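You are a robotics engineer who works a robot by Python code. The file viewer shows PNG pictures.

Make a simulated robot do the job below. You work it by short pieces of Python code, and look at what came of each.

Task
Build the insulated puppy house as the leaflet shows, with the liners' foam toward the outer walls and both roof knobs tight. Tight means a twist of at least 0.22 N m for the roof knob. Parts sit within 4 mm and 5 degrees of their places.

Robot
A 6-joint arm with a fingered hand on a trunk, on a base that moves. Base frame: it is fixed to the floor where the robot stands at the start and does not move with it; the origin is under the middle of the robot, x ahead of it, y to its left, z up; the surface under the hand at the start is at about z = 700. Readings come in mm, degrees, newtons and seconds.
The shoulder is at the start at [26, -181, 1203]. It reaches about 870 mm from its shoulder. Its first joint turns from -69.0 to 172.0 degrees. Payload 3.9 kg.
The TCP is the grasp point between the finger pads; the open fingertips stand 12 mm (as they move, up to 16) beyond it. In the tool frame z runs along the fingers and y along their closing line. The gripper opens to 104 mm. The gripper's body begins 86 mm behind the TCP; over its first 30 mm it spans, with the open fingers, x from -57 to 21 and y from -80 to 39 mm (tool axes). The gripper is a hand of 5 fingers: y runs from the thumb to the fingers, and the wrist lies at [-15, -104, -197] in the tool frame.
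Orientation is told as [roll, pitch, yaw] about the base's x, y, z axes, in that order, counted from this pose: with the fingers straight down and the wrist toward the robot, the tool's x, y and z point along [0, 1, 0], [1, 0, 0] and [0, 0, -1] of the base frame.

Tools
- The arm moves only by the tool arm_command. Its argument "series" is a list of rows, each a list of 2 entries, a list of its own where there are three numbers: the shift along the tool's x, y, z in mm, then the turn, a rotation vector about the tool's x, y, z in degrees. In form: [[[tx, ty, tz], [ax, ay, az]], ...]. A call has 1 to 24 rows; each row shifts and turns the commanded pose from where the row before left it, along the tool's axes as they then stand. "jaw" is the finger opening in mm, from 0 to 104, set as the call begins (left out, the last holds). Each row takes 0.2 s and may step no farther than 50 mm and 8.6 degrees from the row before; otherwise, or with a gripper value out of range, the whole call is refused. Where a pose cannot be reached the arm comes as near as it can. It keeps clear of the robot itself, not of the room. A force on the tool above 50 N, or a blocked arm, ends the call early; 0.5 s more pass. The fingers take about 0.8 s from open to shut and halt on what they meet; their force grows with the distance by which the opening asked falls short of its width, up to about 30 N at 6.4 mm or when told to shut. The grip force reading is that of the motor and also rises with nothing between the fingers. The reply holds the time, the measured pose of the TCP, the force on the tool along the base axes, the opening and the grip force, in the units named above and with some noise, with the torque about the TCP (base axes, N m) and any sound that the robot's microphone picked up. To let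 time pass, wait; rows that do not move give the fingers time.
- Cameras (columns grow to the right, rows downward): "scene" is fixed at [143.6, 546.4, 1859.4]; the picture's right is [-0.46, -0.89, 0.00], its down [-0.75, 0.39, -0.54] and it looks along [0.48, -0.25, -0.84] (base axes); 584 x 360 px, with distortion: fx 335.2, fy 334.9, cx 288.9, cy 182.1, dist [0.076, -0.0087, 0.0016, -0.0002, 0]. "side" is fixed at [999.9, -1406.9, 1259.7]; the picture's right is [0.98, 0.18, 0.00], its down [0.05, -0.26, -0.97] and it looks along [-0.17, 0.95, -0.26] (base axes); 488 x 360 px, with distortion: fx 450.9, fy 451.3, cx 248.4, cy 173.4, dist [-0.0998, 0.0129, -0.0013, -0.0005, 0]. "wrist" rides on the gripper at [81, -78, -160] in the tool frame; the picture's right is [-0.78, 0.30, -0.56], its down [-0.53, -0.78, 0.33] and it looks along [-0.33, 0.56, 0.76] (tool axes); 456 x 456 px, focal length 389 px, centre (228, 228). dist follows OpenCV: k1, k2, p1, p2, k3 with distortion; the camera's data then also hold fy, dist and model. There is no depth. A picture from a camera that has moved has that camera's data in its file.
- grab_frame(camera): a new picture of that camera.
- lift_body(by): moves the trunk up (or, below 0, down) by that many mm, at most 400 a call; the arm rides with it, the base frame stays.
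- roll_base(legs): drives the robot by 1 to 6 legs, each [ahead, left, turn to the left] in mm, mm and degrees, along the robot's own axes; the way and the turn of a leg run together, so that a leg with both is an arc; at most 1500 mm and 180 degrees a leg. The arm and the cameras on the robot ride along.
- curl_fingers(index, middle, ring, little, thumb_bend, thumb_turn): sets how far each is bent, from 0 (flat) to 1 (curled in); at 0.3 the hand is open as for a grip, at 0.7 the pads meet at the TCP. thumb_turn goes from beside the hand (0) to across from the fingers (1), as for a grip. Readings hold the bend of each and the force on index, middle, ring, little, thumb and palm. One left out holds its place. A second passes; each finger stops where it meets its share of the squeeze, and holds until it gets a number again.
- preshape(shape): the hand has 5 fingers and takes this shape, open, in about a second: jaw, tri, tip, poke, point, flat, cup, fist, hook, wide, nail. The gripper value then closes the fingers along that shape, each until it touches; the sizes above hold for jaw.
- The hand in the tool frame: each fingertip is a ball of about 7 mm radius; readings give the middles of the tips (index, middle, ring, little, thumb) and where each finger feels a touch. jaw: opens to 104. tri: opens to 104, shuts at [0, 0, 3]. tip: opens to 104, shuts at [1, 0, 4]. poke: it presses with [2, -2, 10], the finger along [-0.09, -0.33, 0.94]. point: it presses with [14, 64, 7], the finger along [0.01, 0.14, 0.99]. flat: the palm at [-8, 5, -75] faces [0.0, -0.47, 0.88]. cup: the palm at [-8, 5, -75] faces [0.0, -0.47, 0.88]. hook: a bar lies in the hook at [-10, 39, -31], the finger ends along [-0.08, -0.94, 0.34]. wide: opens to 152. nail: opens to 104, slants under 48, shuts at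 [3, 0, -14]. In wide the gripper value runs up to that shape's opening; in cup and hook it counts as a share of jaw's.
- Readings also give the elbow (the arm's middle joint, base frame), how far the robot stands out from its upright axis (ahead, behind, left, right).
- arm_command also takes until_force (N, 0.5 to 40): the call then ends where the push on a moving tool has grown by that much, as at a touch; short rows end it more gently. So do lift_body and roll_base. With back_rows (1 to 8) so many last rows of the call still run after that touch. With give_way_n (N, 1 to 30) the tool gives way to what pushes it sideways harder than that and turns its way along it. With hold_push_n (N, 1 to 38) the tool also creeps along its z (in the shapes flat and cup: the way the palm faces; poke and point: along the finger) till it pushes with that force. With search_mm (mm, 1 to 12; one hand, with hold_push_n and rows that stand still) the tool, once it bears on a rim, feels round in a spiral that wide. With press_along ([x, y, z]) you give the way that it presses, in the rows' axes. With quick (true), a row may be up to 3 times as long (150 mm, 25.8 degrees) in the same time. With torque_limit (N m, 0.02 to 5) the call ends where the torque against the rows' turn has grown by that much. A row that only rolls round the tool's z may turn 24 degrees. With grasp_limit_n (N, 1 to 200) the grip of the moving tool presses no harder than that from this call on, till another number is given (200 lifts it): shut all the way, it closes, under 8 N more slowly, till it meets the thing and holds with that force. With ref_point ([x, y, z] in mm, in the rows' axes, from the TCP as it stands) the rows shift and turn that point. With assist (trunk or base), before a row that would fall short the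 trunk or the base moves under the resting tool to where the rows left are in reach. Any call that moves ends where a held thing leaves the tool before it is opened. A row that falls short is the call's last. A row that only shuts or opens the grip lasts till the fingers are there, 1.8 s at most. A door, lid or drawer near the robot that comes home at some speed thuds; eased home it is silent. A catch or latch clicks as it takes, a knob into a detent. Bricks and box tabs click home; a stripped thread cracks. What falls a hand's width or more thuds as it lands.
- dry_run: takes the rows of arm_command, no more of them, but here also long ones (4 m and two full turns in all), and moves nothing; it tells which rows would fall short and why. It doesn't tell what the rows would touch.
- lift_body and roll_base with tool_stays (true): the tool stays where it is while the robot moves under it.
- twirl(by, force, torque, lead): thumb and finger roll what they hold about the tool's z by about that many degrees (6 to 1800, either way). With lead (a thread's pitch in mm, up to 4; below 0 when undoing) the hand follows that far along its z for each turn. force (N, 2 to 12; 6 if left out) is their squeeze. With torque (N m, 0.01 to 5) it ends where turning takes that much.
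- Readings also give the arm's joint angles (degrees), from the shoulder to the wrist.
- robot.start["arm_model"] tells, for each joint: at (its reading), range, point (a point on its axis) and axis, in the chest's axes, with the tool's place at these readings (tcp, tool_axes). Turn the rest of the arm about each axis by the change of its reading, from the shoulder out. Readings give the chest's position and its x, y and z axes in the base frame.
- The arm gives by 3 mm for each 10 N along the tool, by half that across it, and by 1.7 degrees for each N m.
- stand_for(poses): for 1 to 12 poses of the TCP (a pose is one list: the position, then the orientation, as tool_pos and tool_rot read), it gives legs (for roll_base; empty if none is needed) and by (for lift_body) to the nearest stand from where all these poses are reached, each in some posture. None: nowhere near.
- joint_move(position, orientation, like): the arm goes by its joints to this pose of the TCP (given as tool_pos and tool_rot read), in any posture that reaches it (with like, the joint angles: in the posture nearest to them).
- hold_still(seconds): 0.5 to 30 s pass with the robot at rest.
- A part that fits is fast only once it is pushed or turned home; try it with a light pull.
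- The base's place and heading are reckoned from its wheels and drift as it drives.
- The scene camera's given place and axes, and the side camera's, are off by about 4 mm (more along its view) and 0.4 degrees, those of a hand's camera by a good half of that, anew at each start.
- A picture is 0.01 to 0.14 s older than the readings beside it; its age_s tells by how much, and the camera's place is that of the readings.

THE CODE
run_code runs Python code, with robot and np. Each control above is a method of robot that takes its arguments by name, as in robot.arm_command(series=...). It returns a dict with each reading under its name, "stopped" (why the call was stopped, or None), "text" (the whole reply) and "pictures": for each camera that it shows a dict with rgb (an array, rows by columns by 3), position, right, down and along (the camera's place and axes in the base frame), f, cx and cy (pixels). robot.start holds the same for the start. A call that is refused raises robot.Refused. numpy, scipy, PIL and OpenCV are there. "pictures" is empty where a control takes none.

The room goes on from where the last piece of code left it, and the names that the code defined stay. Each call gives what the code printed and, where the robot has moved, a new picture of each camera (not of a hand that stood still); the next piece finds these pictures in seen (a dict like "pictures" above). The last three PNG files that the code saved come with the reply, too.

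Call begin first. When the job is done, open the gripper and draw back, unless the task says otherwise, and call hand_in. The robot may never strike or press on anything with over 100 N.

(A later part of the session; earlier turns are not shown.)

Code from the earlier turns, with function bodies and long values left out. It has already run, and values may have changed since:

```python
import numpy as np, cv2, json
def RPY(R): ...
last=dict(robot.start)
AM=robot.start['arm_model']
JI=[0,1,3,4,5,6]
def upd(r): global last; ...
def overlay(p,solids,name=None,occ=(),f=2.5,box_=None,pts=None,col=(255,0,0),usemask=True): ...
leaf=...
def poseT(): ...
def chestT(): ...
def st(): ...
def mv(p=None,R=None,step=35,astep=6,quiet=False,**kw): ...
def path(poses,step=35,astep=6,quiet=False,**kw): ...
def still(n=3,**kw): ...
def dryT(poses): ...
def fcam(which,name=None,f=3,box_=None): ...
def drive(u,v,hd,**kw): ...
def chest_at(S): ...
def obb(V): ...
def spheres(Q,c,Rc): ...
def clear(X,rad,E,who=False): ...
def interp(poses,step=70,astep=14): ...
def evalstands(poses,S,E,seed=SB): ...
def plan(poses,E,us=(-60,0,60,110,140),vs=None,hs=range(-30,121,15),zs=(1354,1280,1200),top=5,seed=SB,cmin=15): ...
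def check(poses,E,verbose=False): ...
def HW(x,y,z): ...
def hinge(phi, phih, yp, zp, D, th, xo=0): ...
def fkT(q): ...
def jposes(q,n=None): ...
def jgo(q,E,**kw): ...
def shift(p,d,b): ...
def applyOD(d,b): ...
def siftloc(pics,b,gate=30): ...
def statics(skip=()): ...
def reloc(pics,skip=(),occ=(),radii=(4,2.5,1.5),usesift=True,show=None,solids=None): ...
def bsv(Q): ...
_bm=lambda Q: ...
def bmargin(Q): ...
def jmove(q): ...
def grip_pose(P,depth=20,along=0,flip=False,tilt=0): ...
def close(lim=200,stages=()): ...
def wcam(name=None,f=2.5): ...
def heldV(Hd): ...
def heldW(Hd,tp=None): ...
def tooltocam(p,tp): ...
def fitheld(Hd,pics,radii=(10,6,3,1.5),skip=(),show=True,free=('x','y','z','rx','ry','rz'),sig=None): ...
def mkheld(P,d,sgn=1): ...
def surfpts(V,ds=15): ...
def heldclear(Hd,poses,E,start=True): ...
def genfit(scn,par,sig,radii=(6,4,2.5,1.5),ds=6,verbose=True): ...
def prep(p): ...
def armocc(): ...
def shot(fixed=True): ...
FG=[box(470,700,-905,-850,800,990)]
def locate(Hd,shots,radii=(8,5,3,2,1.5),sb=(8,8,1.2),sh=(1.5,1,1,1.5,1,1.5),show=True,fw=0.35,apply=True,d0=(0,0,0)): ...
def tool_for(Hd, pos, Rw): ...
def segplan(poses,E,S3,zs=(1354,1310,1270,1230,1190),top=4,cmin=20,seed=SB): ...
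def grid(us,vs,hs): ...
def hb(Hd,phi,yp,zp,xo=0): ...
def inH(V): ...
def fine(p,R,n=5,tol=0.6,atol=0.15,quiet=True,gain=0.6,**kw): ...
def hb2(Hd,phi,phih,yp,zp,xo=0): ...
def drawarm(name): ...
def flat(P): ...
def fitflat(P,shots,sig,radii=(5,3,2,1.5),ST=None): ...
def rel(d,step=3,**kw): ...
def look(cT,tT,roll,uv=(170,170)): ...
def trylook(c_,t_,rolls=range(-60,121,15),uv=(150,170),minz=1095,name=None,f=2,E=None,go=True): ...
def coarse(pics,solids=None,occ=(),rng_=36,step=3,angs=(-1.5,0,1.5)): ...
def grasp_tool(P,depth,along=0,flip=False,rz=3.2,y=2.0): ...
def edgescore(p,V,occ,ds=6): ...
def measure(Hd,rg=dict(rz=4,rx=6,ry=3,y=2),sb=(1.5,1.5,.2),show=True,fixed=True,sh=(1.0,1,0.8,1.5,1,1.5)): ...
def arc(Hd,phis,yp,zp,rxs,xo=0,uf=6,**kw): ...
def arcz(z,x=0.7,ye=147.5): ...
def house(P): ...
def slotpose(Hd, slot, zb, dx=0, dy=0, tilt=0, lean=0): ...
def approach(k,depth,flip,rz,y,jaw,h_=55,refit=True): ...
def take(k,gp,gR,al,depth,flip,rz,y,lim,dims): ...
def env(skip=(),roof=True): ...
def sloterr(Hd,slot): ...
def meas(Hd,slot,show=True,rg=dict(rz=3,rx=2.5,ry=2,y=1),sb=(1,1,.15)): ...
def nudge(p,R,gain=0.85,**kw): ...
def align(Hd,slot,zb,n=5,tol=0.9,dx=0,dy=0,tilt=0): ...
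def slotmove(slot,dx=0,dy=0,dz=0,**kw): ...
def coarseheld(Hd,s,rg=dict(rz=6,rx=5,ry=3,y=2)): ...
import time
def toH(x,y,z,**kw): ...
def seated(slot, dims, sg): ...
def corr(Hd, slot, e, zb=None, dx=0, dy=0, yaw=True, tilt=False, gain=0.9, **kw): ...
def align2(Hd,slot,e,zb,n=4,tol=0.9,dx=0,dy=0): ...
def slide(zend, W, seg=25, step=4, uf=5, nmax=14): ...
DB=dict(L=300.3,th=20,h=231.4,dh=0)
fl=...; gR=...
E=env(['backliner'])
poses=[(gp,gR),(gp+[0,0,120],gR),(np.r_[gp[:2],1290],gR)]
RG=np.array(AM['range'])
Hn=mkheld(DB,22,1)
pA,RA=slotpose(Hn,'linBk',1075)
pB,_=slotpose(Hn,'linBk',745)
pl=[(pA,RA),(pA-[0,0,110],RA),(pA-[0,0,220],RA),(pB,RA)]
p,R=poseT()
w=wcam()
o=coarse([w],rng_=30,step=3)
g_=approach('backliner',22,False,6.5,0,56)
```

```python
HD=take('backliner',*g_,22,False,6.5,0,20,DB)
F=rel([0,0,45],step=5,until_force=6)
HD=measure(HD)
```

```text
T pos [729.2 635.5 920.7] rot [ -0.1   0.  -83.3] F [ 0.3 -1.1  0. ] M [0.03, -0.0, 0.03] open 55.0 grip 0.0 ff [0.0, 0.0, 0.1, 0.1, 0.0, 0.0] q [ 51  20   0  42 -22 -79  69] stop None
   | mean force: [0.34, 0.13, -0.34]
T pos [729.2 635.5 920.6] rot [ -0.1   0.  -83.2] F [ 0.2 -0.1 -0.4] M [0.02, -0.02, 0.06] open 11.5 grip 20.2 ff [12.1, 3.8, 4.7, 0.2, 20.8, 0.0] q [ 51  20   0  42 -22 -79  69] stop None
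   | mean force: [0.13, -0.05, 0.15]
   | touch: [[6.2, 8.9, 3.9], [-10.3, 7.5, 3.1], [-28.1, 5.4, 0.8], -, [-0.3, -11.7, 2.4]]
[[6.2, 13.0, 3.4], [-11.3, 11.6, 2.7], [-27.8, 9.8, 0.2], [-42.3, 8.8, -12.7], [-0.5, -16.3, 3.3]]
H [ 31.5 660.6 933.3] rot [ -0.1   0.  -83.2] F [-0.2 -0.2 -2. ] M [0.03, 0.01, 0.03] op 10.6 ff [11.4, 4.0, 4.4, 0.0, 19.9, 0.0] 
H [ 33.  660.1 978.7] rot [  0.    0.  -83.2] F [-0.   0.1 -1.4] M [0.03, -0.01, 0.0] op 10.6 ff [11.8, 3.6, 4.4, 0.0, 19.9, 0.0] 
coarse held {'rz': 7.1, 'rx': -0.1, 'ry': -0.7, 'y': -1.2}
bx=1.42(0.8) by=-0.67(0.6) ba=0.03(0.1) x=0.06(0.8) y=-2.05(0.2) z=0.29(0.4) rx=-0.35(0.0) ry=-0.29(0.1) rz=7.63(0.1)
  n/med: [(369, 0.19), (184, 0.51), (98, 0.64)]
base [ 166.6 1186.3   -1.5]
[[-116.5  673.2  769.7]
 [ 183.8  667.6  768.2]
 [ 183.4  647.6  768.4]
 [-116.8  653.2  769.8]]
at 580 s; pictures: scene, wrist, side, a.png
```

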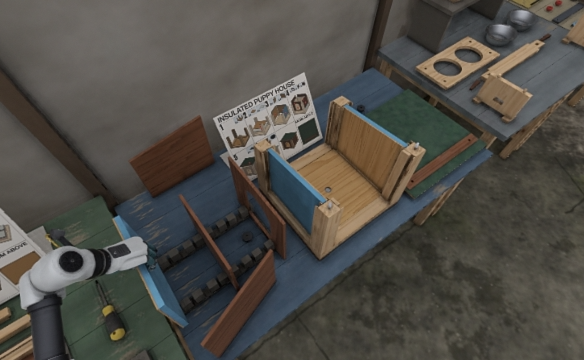

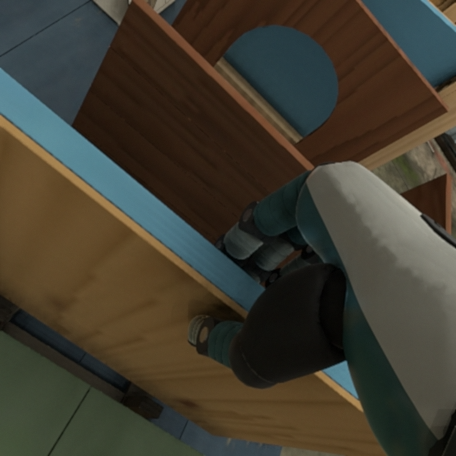

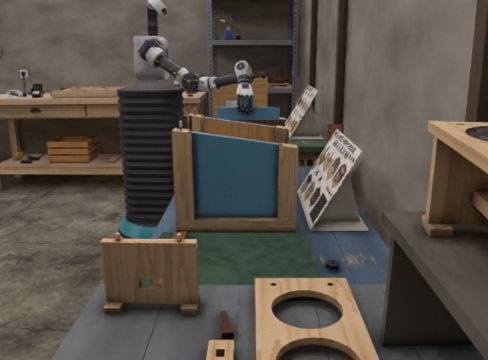

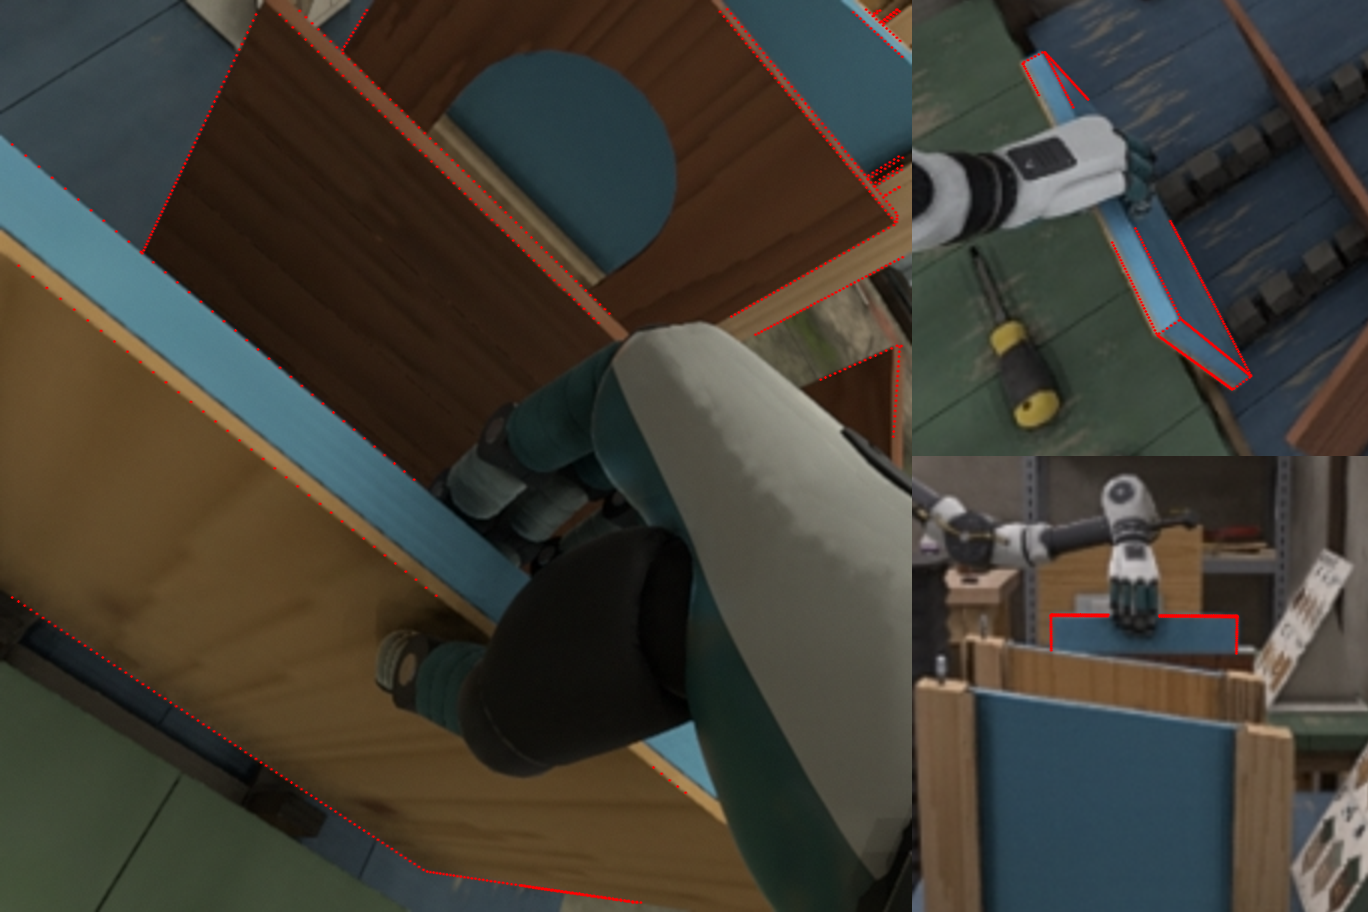

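```python
E=env();p,R=poseT()
mv(p+[0,0,100],R,step=15,until_force=6,quiet=True)
upd(robot.lift_body(by=76));print(chestT()[0]);p,R=poseT()
tg=[(np.r_[p[:2],1305],R)]
if check(tg,E): path(tg,step=20)
print(heldW(HD)[:,2].min())
if heldW(HD)[:,2].min()>1085:
    drive(100,20,20)
    pA,RA=slotpose(HD,'linBk',1090);ps_=[(pA,RA)]
    if check(ps_,E) and heldclear(HD,ps_,E)>15: path(ps_,step=20,astep=3)
    upd(robot.hold_still(seconds=0.8))
```

```text
[ 143.5 1177.1 1348.5]
check: margin 14 err 0.0 clear 288 ('backwall', 14) qend [  83.   20.    0.   38.  -30. -101.   51.]
T pos [ 725.6  636.1 1309.1] rot [  0.    0.  -83.2] F [-0.  -0.2 -2.7] M [-0.0, -0.03, -0.03] open 10.4 grip 20.1 ff [11.1, 3.8, 4.6, 0.0, 19.7, 0.0] q [  82   20    0   40  -30 -102   50] stop None
   | touch: [[6.9, 8.9, 3.6], [-10.9, 7.0, 4.6], [-26.4, 4.2, 0.1], -, [-1.4, -11.7, 2.8]]
1098.648687045477
T pos [ 799.3 -305.6 1308.5] rot [ -0.2   0.  -63.8] F [-0.9 -0.1 -2.8] M [-0.03, -0.01, 0.01] open 10.8 grip 19.8 ff [12.4, 3.7, 2.0, 1.0, 19.1, 0.0] q [  82   20    0   40  -30 -102   50] stop None
   | touch: [[7.3, 11.3, 4.6], [-9.7, 8.3, 3.9], [-26.7, 6.4, 0.0], [-41.8, 3.8, -11.7], [0.2, -10.9, 2.3]]
base [87.9 21.4 18.2]
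check: margin 14 err 0.0 clear 211 ('stud-1', 2) qend [ 88.   3.   0.  31.  -4. -83.   6.]
held clear [('PlinA', 70), ('PlinB', 71), ('post1-1', 106), ('post11', 106)]
T pos [ 856.8  -24.1 1299.8] rot [ 0.3 -0.1  7.8] F [ 0.8  0.4 -2.3] M [0.01, -0.01, 0.04] open 10.9 grip 20.4 ff [13.4, 3.7, 2.0, 0.7, 19.8, 0.0] q [ 86   3   0  36  -4 -85   6] stop None
   | touch: [[5.1, 9.3, 4.5], [-9.4, 8.6, 4.2], [-27.0, 5.3, 0.1], [-41.8, 3.0, -13.4], [-1.3, -11.3, 2.7]]
at 604 s; pictures: scene, wrist, side
```

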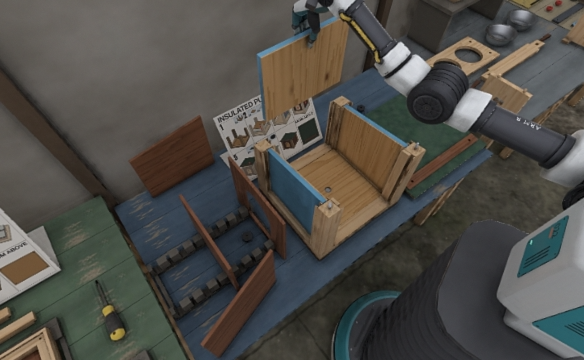

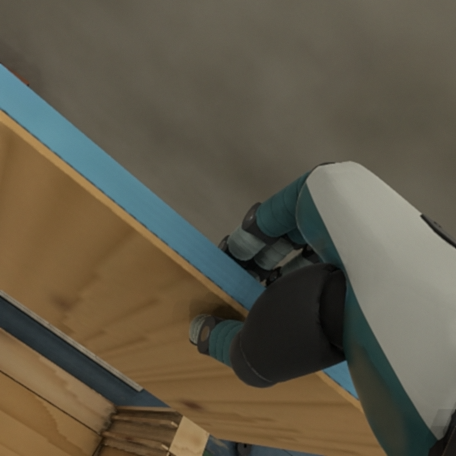

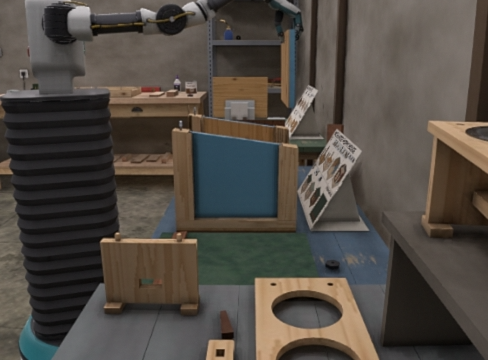

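```python
w=wcam();coarse([w],occ=[heldW(HD)],rng_=30,step=2,angs=(-1,0,1))
HD=measure(HD,sb=(4,4,.8));e=sloterr(HD,'linBk')
```

```text
coarse [(232, [8.0, 8.0, 0.0]), (230, [6.6, -5.9, 1.0])] median 60
coarse held {'rz': 7.0, 'rx': -0.1, 'ry': 2.0, 'y': -0.3}
bx=-0.77(0.5) by=1.59(1.4) ba=-0.19(0.1) x=0.26(0.8) y=0.96(0.3) z=1.13(0.5) rx=0.02(0.1) ry=1.45(0.2) rz=6.93(0.1)
  n/med: [(453, 0.55), (188, 0.57), (174, 0.49)]
base [95.2 31.  17.9]
[[ 158.4 -137.4 1084.6]
 [ 156.   162.7 1093.8]
 [ 176.   162.9 1093.8]
 [ 178.4 -137.3 1084.6]]
  slot: along=12.7 ym=10.5 yp=8.1 zm=1084.6 zp=1093.8 topy=9.5
at 604 s; pictures: a.png
```

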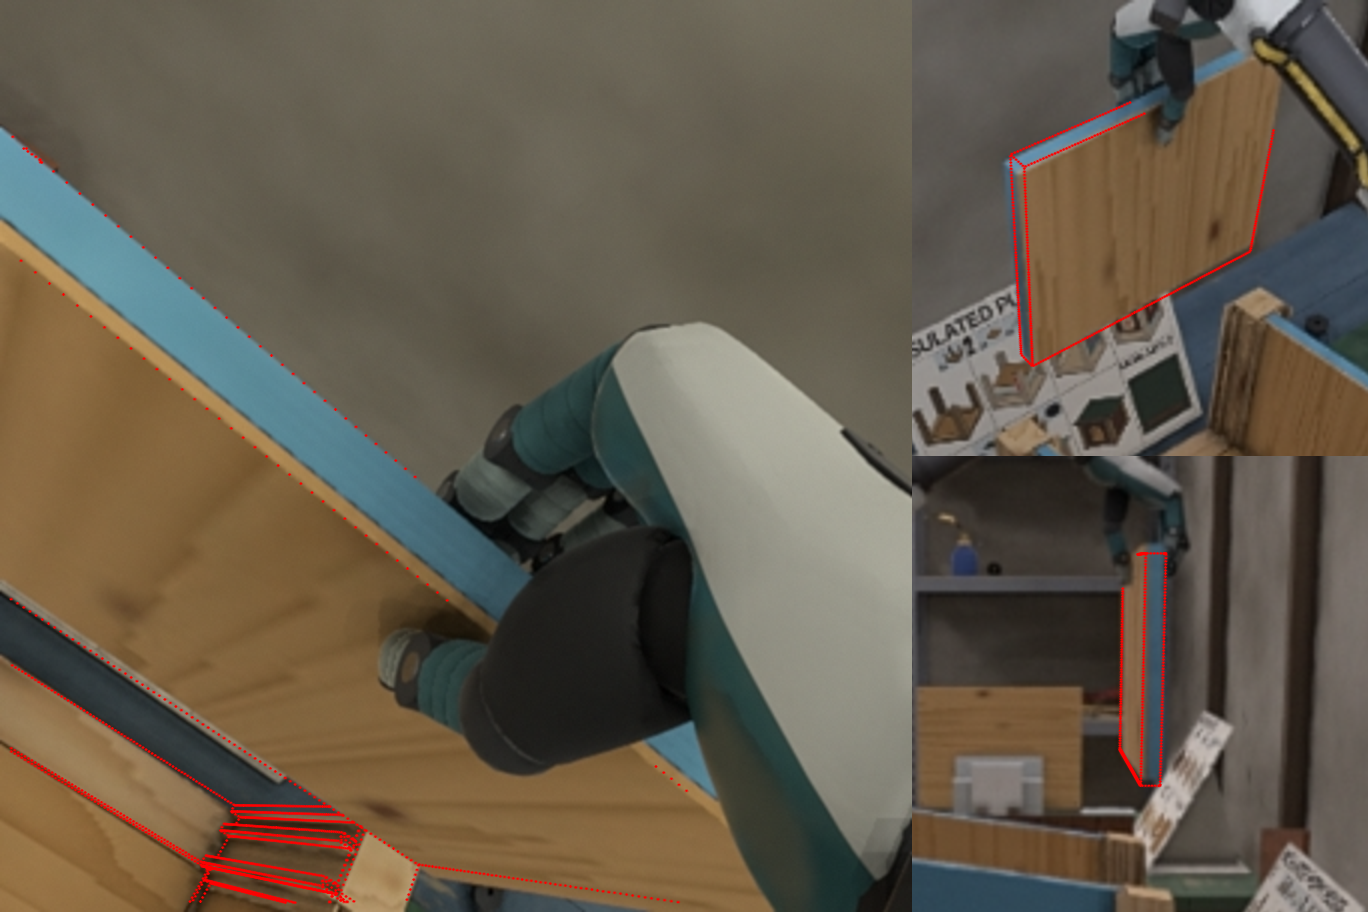

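```python
import io,contextlib,copy
def hscore(Hd,s):
    p,R=s['tp'];ST=statics()+leaf;W=heldV(Hd)@R.T+p
    fs=[edgescore(s['w'],W,ST),edgescore(s['sc'],W,ST+s['arm']),edgescore(s['sd'],W,ST+s['arm']+FG)]
    return [round(f(W)) for f in fs]
s=shot()
for ry in (-2,-0.7):
  for rx in (-1,0.,1):
    with contextlib.redirect_stdout(io.StringIO()) as f_:
        H2=locate({**HD,'ry':ry,'rx':rx,'rz':7.5,'y':-1,'z':0,'x':0},[s],sb=(3,3,.4),radii=(4,2.5,1.5),show=False,apply=False,sh=(1,1,.8,1.5,1,1.5))
    print(rx,ry,f_.getvalue().replace('\n',' '))
```

```text
-1 -2 bx=-0.27(0.6) by=1.57(1.3) ba=-0.04(0.1) x=1.59(0.7) y=1.05(0.2) z=0.74(0.4) rx=-0.49(0.0) ry=-1.19(0.1) rz=8.73(0.1)   n/med: [(453, 0.36), (200, 0.43), (176, 0.83)] 
0.0 -2 bx=-0.22(0.6) by=0.42(1.3) ba=-0.01(0.1) x=-1.27(0.8) y=0.00(0.3) z=-1.22(0.5) rx=0.07(0.1) ry=-0.86(0.2) rz=7.59(0.1)   n/med: [(433, 0.52), (184, 0.56), (183, 0.4)] 
1 -2 bx=-0.25(0.6) by=-0.07(1.4) ba=0.01(0.1) x=-0.22(0.9) y=-0.23(0.3) z=-0.30(0.5) rx=0.52(0.1) ry=-1.29(0.2) rz=8.85(0.1)   n/med: [(419, 0.42), (170, 0.81), (151, 0.59)] 
-1 -0.7 bx=-0.27(0.6) by=1.48(1.3) ba=-0.04(0.1) x=1.47(0.7) y=1.04(0.2) z=0.78(0.4) rx=-0.50(0.1) ry=-1.15(0.1) rz=8.73(0.1)   n/med: [(452, 0.34), (200, 0.46), (176, 0.84)] 
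0.0 -0.7 bx=-0.23(0.6) by=1.42(1.4) ba=-0.05(0.1) x=0.80(0.8) y=0.38(0.3) z=0.36(0.5) rx=0.29(0.1) ry=0.05(0.2) rz=7.97(0.1)   n/med: [(437, 0.47), (191, 0.78), (175, 0.75)] 
1 -0.7 bx=-0.19(0.6) by=1.56(1.4) ba=-0.06(0.1) x=1.20(0.8) y=0.41(0.3) z=0.46(0.5) rx=0.38(0.1) ry=0.12(0.2) rz=7.96(0.1)   n/med: [(440, 0.49), (198, 0.8), (170, 0.76)]
at 604 s; pictures: none, as the robot has not moved
```

```python
from scipy.optimize import differential_evolution as DE
def gheld(Hd,s,rg=dict(x=2,y=3,z=1.5,rx=2,ry=3,rz=3),db=2.0,seed=0,wf=1.0):
    p,R=s['tp'];ST=statics()+leaf;W=lambda q:heldV(q)@R.T+p
    fw=edgescore(s['w'],W(Hd),ST);fs=[edgescore(s['sc'],W(Hd),ST+s['arm']),edgescore(s['sd'],W(Hd),ST+s['arm']+FG)]
    ks=list(rg)
    def f(x):
        q={**Hd,**dict(zip(ks,x))};V=W(q);d=np.r_[x[-2:],0]
        return -(fw(V)+wf*sum(fn(V+d) for fn in fs))
    r=DE(f,[(Hd[k]-rg[k],Hd[k]+rg[k]) for k in ks]+[(-db,db)]*2,seed=seed,maxiter=60,popsize=10,tol=1e-3,polish=False)
    q={**Hd,**dict(zip(ks,r.x))};print('global',round(-r.fun),{k:round(float(q[k]),2) for k in ks},r.x[-2:]);return q
HD.update(x=0,y=-1,z=0.3,rx=0,ry=-0.5,rz=7.6)
rel([-9,-6,-65],step=8,until_force=3)
s=shot();t0=time.time()
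for sd in range(3): H2=gheld(HD,s,seed=sd,db=4)
print(time.time()-t0)
H2=locate(H2,[s],sb=(3,3,.3),radii=(2.5,1.5,1.5),sh=(.8,1,.6,1.5,1,1.5));e=sloterr(H2,'linBk')
```

```text
H [ 157.9    0.4 1234.5] rot [ 0.3 -0.1  7.5] F [-0.2  0.1 -1.9] M [-0.03, -0.01, 0.0] op 10.9 ff [12.7, 4.1, 2.5, 0.4, 19.8, 0.0] 
global 705 {'x': -1.96, 'y': 0.73, 'z': 0.08, 'rx': -0.28, 'ry': -0.32, 'rz': 7.28} [-0.5  3.9]
global 705 {'x': -1.92, 'y': 1.34, 'z': 0.92, 'rx': -0.13, 'ry': -0.53, 'rz': 7.4} [-0.9  3.6]
global 709 {'x': -1.98, 'y': 0.69, 'z': 0.14, 'rx': -0.23, 'ry': -0.32, 'rz': 7.36} [-0.6  1.9]
20.689536094665527
bx=-1.73(0.6) by=-0.20(1.4) ba=0.01(0.1) x=-1.66(0.7) y=1.04(0.2) z=0.21(0.4) rx=-0.22(0.0) ry=-0.67(0.1) rz=7.54(0.1)
  n/med: [(420, 0.41), (185, 0.81), (169, 0.65)]
base [93.4 30.8 17.9]
  slot: along=-2.5 ym=0.0 yp=1.3 zm=1025.8 zp=1024.0 topy=-0.6
at 607 s; pictures: scene, wrist, side, a.png
```

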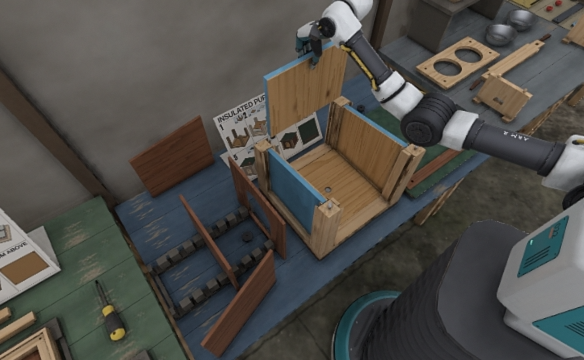

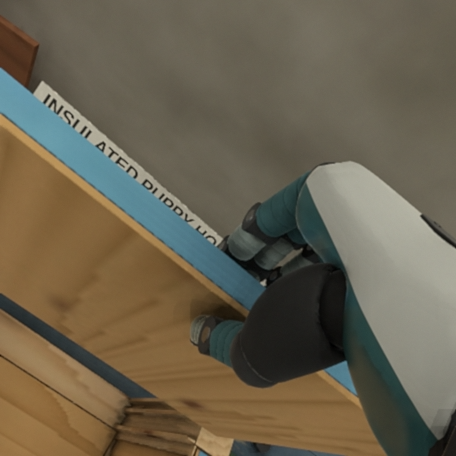

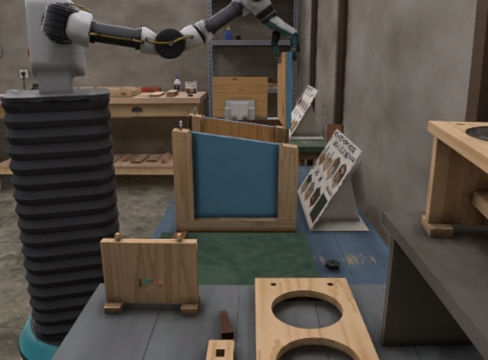

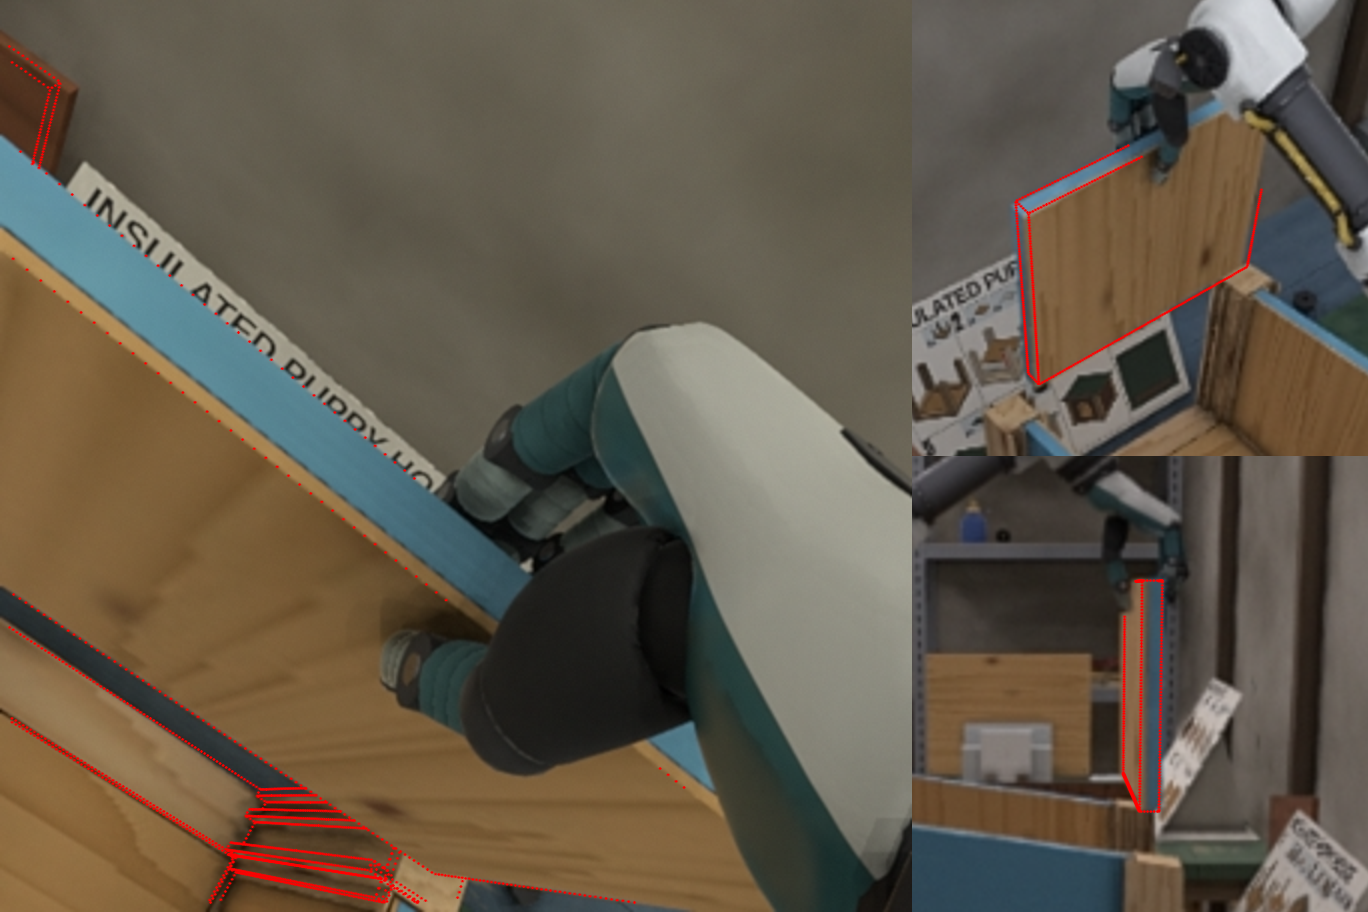

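```python
HD=H2
w=wcam();o=coarse([w],occ=[heldW(HD)],rng_=16,step=2,angs=np.arange(-2.5,2.6,0.5))
s=shot();H2=gheld(HD,s,db=3,rg=dict(x=4,y=3,z=1.5,rx=2,ry=3,rz=3))
H2=locate(H2,[s],sb=(3,3,.4),radii=(3,2,1.5),sh=(.8,1,.6,1.5,1,1.5));e=sloterr(H2,'linBk')
```

```text
coarse [(290, [-1.3, -17.5, 1.5]), (284, [-1.6, -9.7, 1.0])] median 87
global 729 {'x': -2.14, 'y': 0.9, 'z': 0.42, 'rx': -0.24, 'ry': -0.6, 'rz': 7.47} [0.4 2.9]
bx=1.49(0.5) by=1.71(1.1) ba=-0.09(0.1) x=-1.56(0.7) y=1.01(0.2) z=0.21(0.4) rx=-0.23(0.0) ry=-0.60(0.1) rz=7.56(0.1)
  n/med: [(513, 0.21), (195, 0.27), (182, 0.67)]
base [93.7 15.  19.3]
  slot: along=0.9 ym=5.1 yp=-0.9 zm=1025.6 zp=1024.2 topy=0.7
at 607 s; pictures: a.png
```

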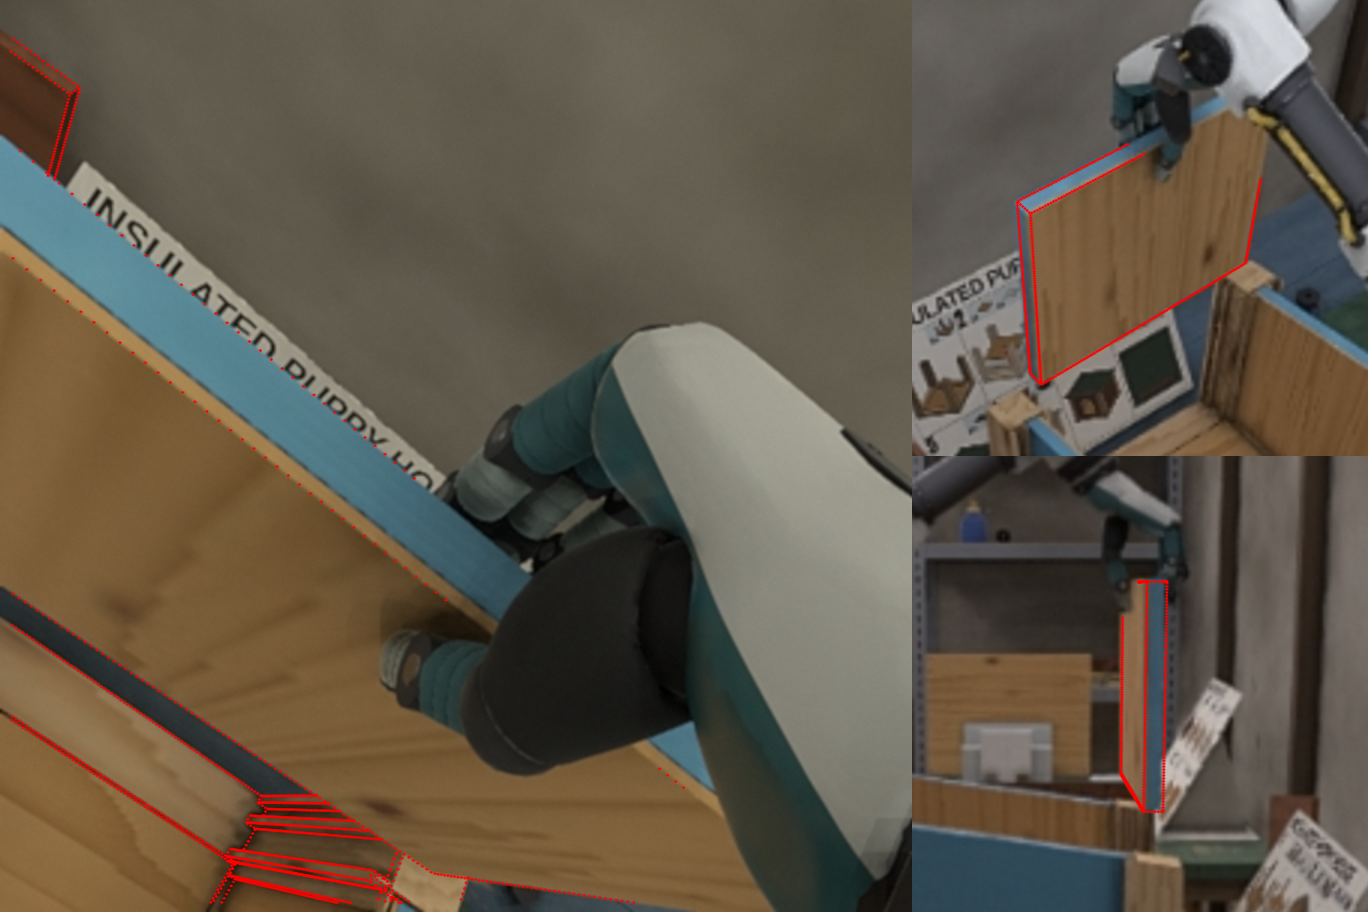

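```python
HD=H2
def meas3(Hd,slot,glob=False,sb=(1,1,.15)):
    s=shot()
    if glob: Hd=gheld(Hd,s,db=2,rg=dict(x=2,y=2,z=1,rx=1.2,ry=2,rz=1.5))
    Hd=locate(Hd,[s],sb=sb,radii=(3,2,1.5),sh=(.8,1,.6,1.5,1,1.5));return Hd,sloterr(Hd,slot)
corr(HD,'linBk',e,1000,tilt=True,gain=1.0,until_force=3)
HD,e=meas3(HD,'linBk',True)
sd=fcam('side');overlay(sd,statics()+[heldW(HD)],'b.png',f=8,box_=(255,100,325,175))
sc=fcam('scene');overlay(sc,statics()+[heldW(HD)],'c.png',f=8,box_=(245,80,365,170));
```

```text
global 734 {'x': -3.17, 'y': -0.06, 'z': 1.14, 'rx': -0.47, 'ry': 0.2, 'rz': 7.14} [1.1 1.9]
bx=0.36(0.4) by=0.11(0.8) ba=0.01(0.0) x=-2.05(0.7) y=0.50(0.2) z=1.63(0.4) rx=-0.38(0.1) ry=-0.31(0.2) rz=7.45(0.1)
  n/med: [(501, 0.24), (193, 0.28), (194, 0.24)]
base [94.  15.1 19.3]
  slot: along=-0.3 ym=0.7 yp=-0.3 zm=997.5 zp=998.0 topy=-0.8
at 609 s; pictures: scene, wrist, side, a.png, b.png, c.png
```

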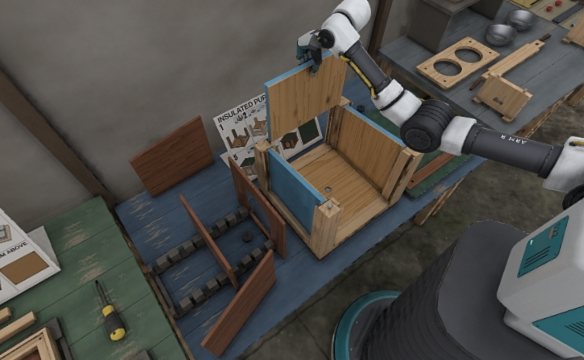

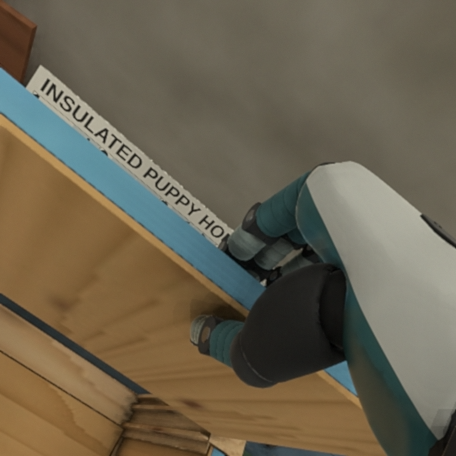

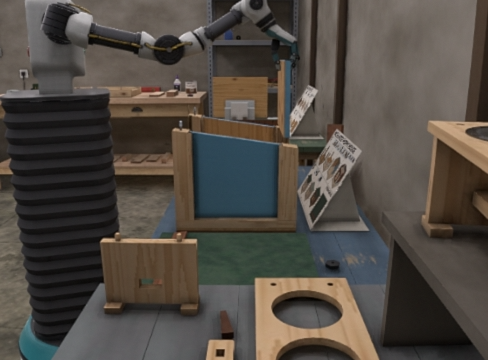

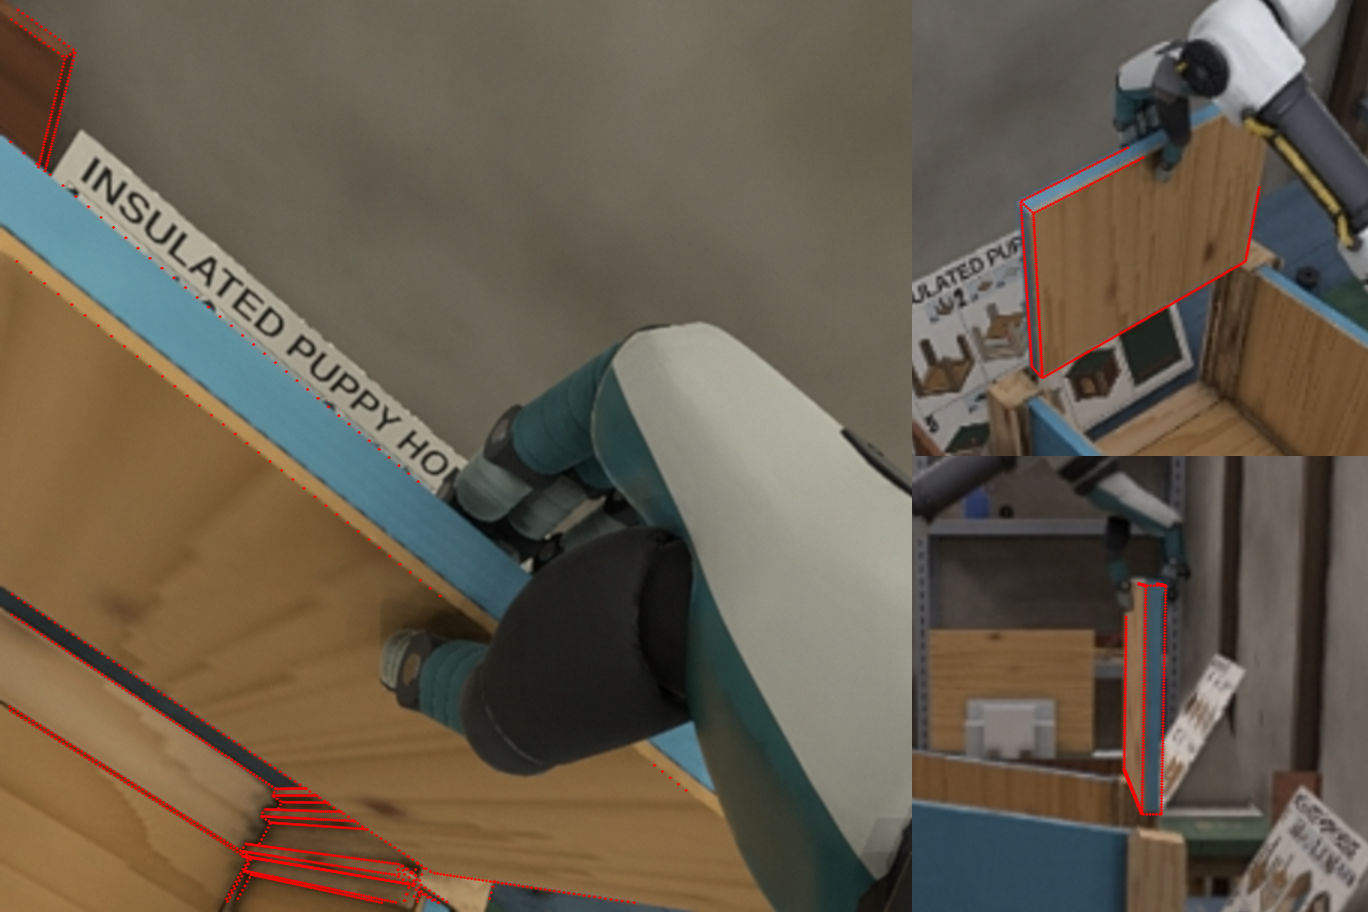

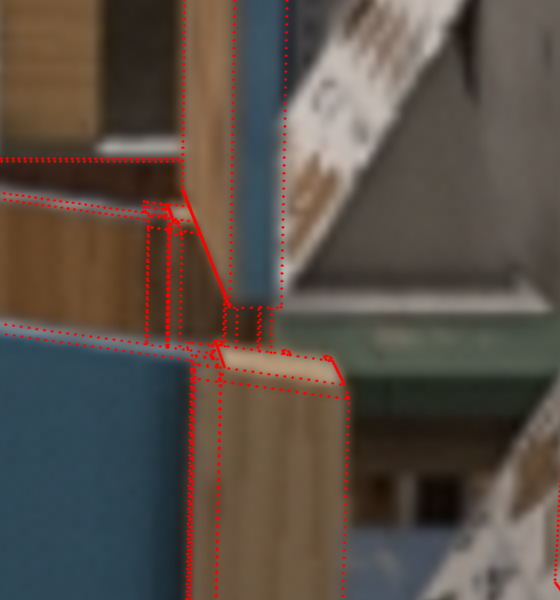

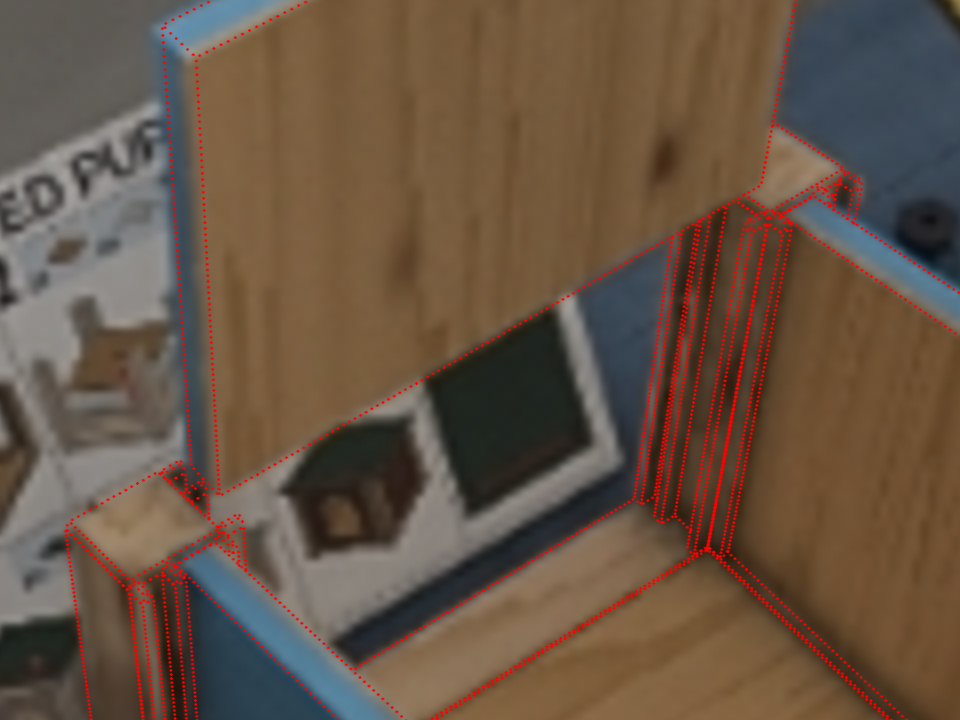

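```python
slotmove('linBk',dx=0.3,dy=-0.2,dz=-10,step=2,until_force=2.5)
HD,e=meas3(HD,'linBk')
if max(abs(e['along']),abs(e['ym']),abs(e['yp']))>1.0:
    corr(HD,'linBk',e,987,until_force=3);HD,e=meas3(HD,'linBk')
slotmove('linBk',dz=-14,step=1.5,until_force=2.5)
HD,e=meas3(HD,'linBk')
```

```text
H [ 154.7    2.2 1199.4] rot [0.4 0.  7.8] F [ 0.2 -0.  -2.1] M [-0.03, -0.02, -0.01] op 10.2 ff [11.8, 3.5, 2.7, 1.1, 19.1, 0.0] 
bx=0.03(0.4) by=-0.45(0.7) ba=-0.04(0.0) x=-2.00(0.6) y=1.04(0.3) z=1.58(0.5) rx=-0.19(0.1) ry=-0.29(0.3) rz=7.03(0.1)
  n/med: [(463, 0.27), (192, 0.43), (164, 0.96)]
base [94.1 14.7 19.3]
  slot: along=-0.2 ym=0.1 yp=-2.8 zm=988.1 zp=988.7 topy=-2.0
bx=-0.36(0.4) by=-0.41(0.8) ba=0.03(0.0) x=-1.62(0.6) y=2.78(0.3) z=1.20(0.4) rx=0.58(0.1) ry=-0.47(0.2) rz=5.61(0.1)
  n/med: [(481, 0.27), (192, 0.61), (194, 0.36)]
base [93.7 14.3 19.3]
  slot: along=-0.2 ym=2.4 yp=-5.5 zm=988.2 zp=987.6 topy=1.2
H [ 156.1    2.  1188.4] rot [0.5 0.2 7.4] F [-0.2 -0.5 -1.4] M [0.05, 0.01, 0.0] op 10.2 ff [12.3, 2.8, 2.8, 1.3, 19.2, 0.0] stopped in row 9: the force on the tool 
bx=1.07(0.4) by=-0.47(0.8) ba=0.06(0.0) x=-0.62(0.6) y=-0.11(0.2) z=1.39(0.4) rx=-0.19(0.0) ry=2.08(0.1) rz=5.82(0.1)
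  n/med: [(489, 0.21), (192, 0.34), (182, 0.39)]
base [94.8 13.8 19.5]
  slot: along=11.1 ym=2.2 yp=-5.4 zm=971.1 zp=984.5 topy=-0.7
at 615 s; pictures: scene, wrist, side, a.png
```

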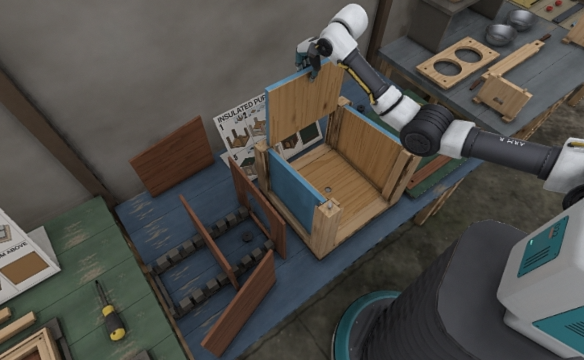

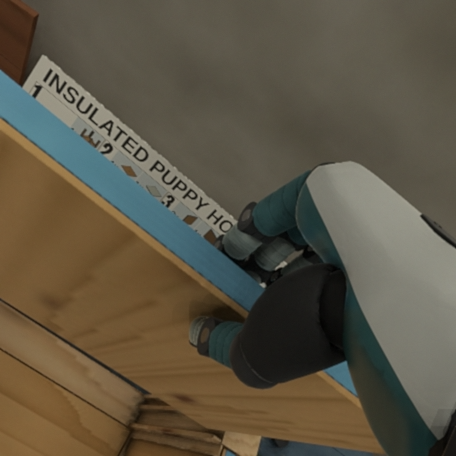

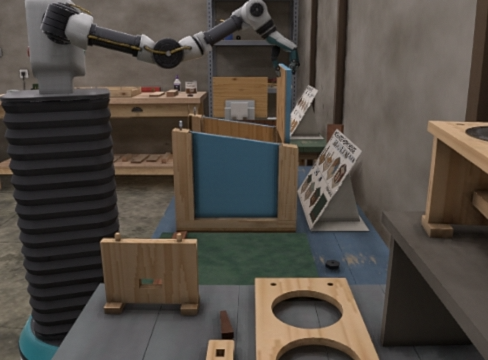

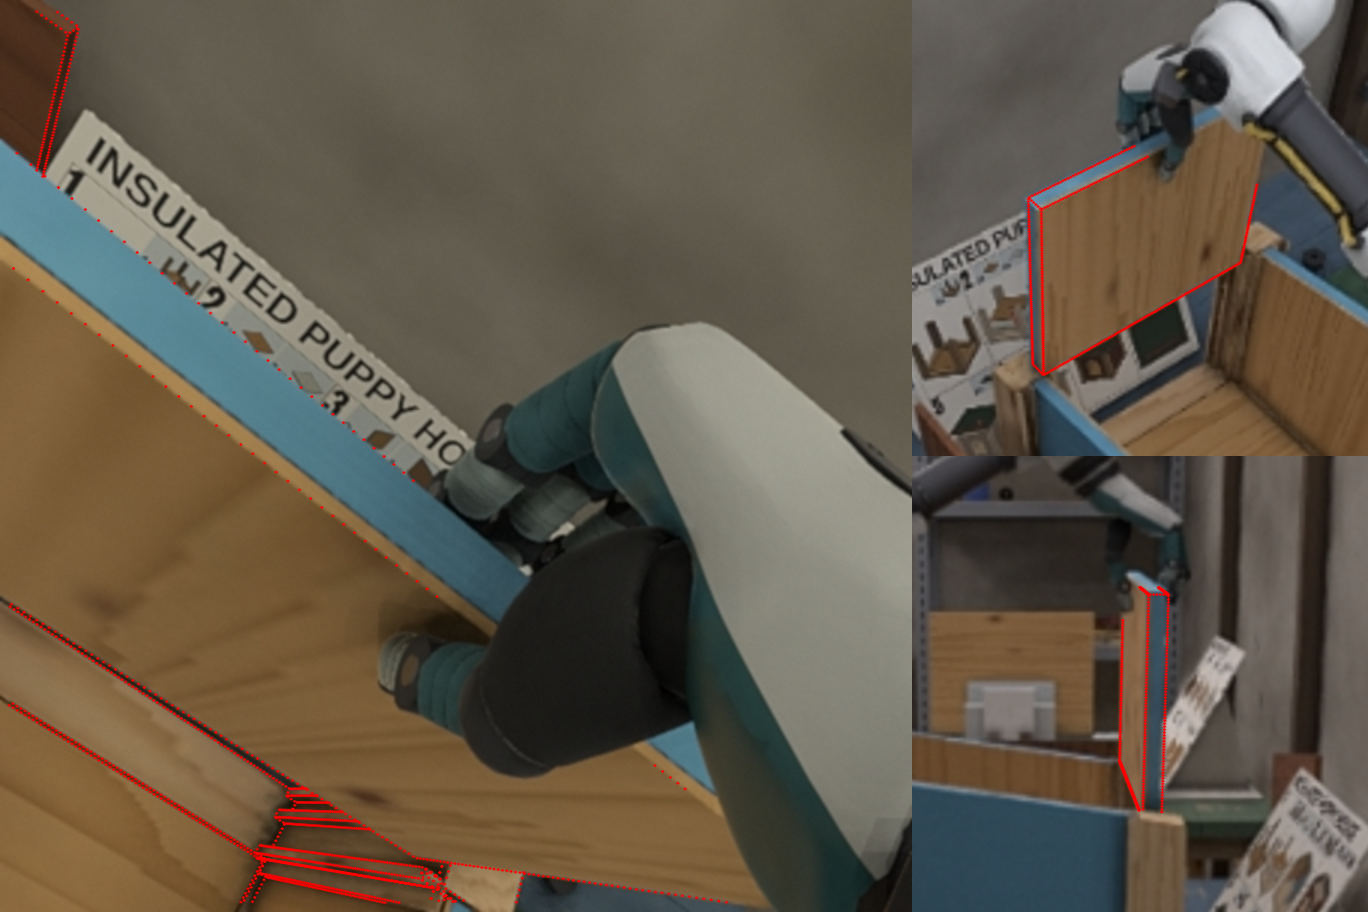

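```python
slotmove('linBk',dz=22,step=3)
HD,e=meas3(HD,'linBk',True)
corr(HD,'linBk',e,992,tilt=True,gain=1.0,until_force=3)
upd(robot.hold_still(seconds=1.0))
HD,e=meas3(HD,'linBk',True)
```

```text
H [ 156.5    3.1 1212. ] rot [0.4 0.1 7.4] F [ 0.1  0.1 -2.1] M [0.0, 0.04, -0.02] op 10.0 ff [11.8, 3.1, 2.8, 0.6, 18.5, 0.0] 
global 717 {'x': -0.83, 'y': 0.23, 'z': 1.55, 'rx': -0.09, 'ry': 0.18, 'rz': 6.69} [-0.6  1.9]
bx=-0.36(0.4) by=-0.50(0.7) ba=0.00(0.0) x=0.05(0.6) y=0.66(0.2) z=1.98(0.4) rx=-0.03(0.0) ry=-0.31(0.1) rz=6.93(0.1)
  n/med: [(503, 0.21), (193, 0.17), (196, 0.39)]
base [94.4 13.3 19.4]
  slot: along=3.0 ym=-0.8 yp=-2.1 zm=1000.4 zp=1000.8 topy=-1.0
global 713 {'x': -1.63, 'y': 1.67, 'z': 2.79, 'rx': 0.01, 'ry': -0.24, 'rz': 6.89} [0.4 1.7]
bx=-0.17(0.4) by=-0.31(0.7) ba=-0.03(0.0) x=-1.16(0.7) y=1.56(0.2) z=2.39(0.4) rx=0.03(0.0) ry=-0.37(0.1) rz=6.90(0.1)
  n/med: [(492, 0.2), (193, 0.24), (196, 0.53)]
base [94.2 13.  19.4]
  slot: along=-2.3 ym=2.5 yp=1.2 zm=991.0 zp=991.1 topy=2.5
at 620 s; pictures: scene, wrist, side, a.png
```

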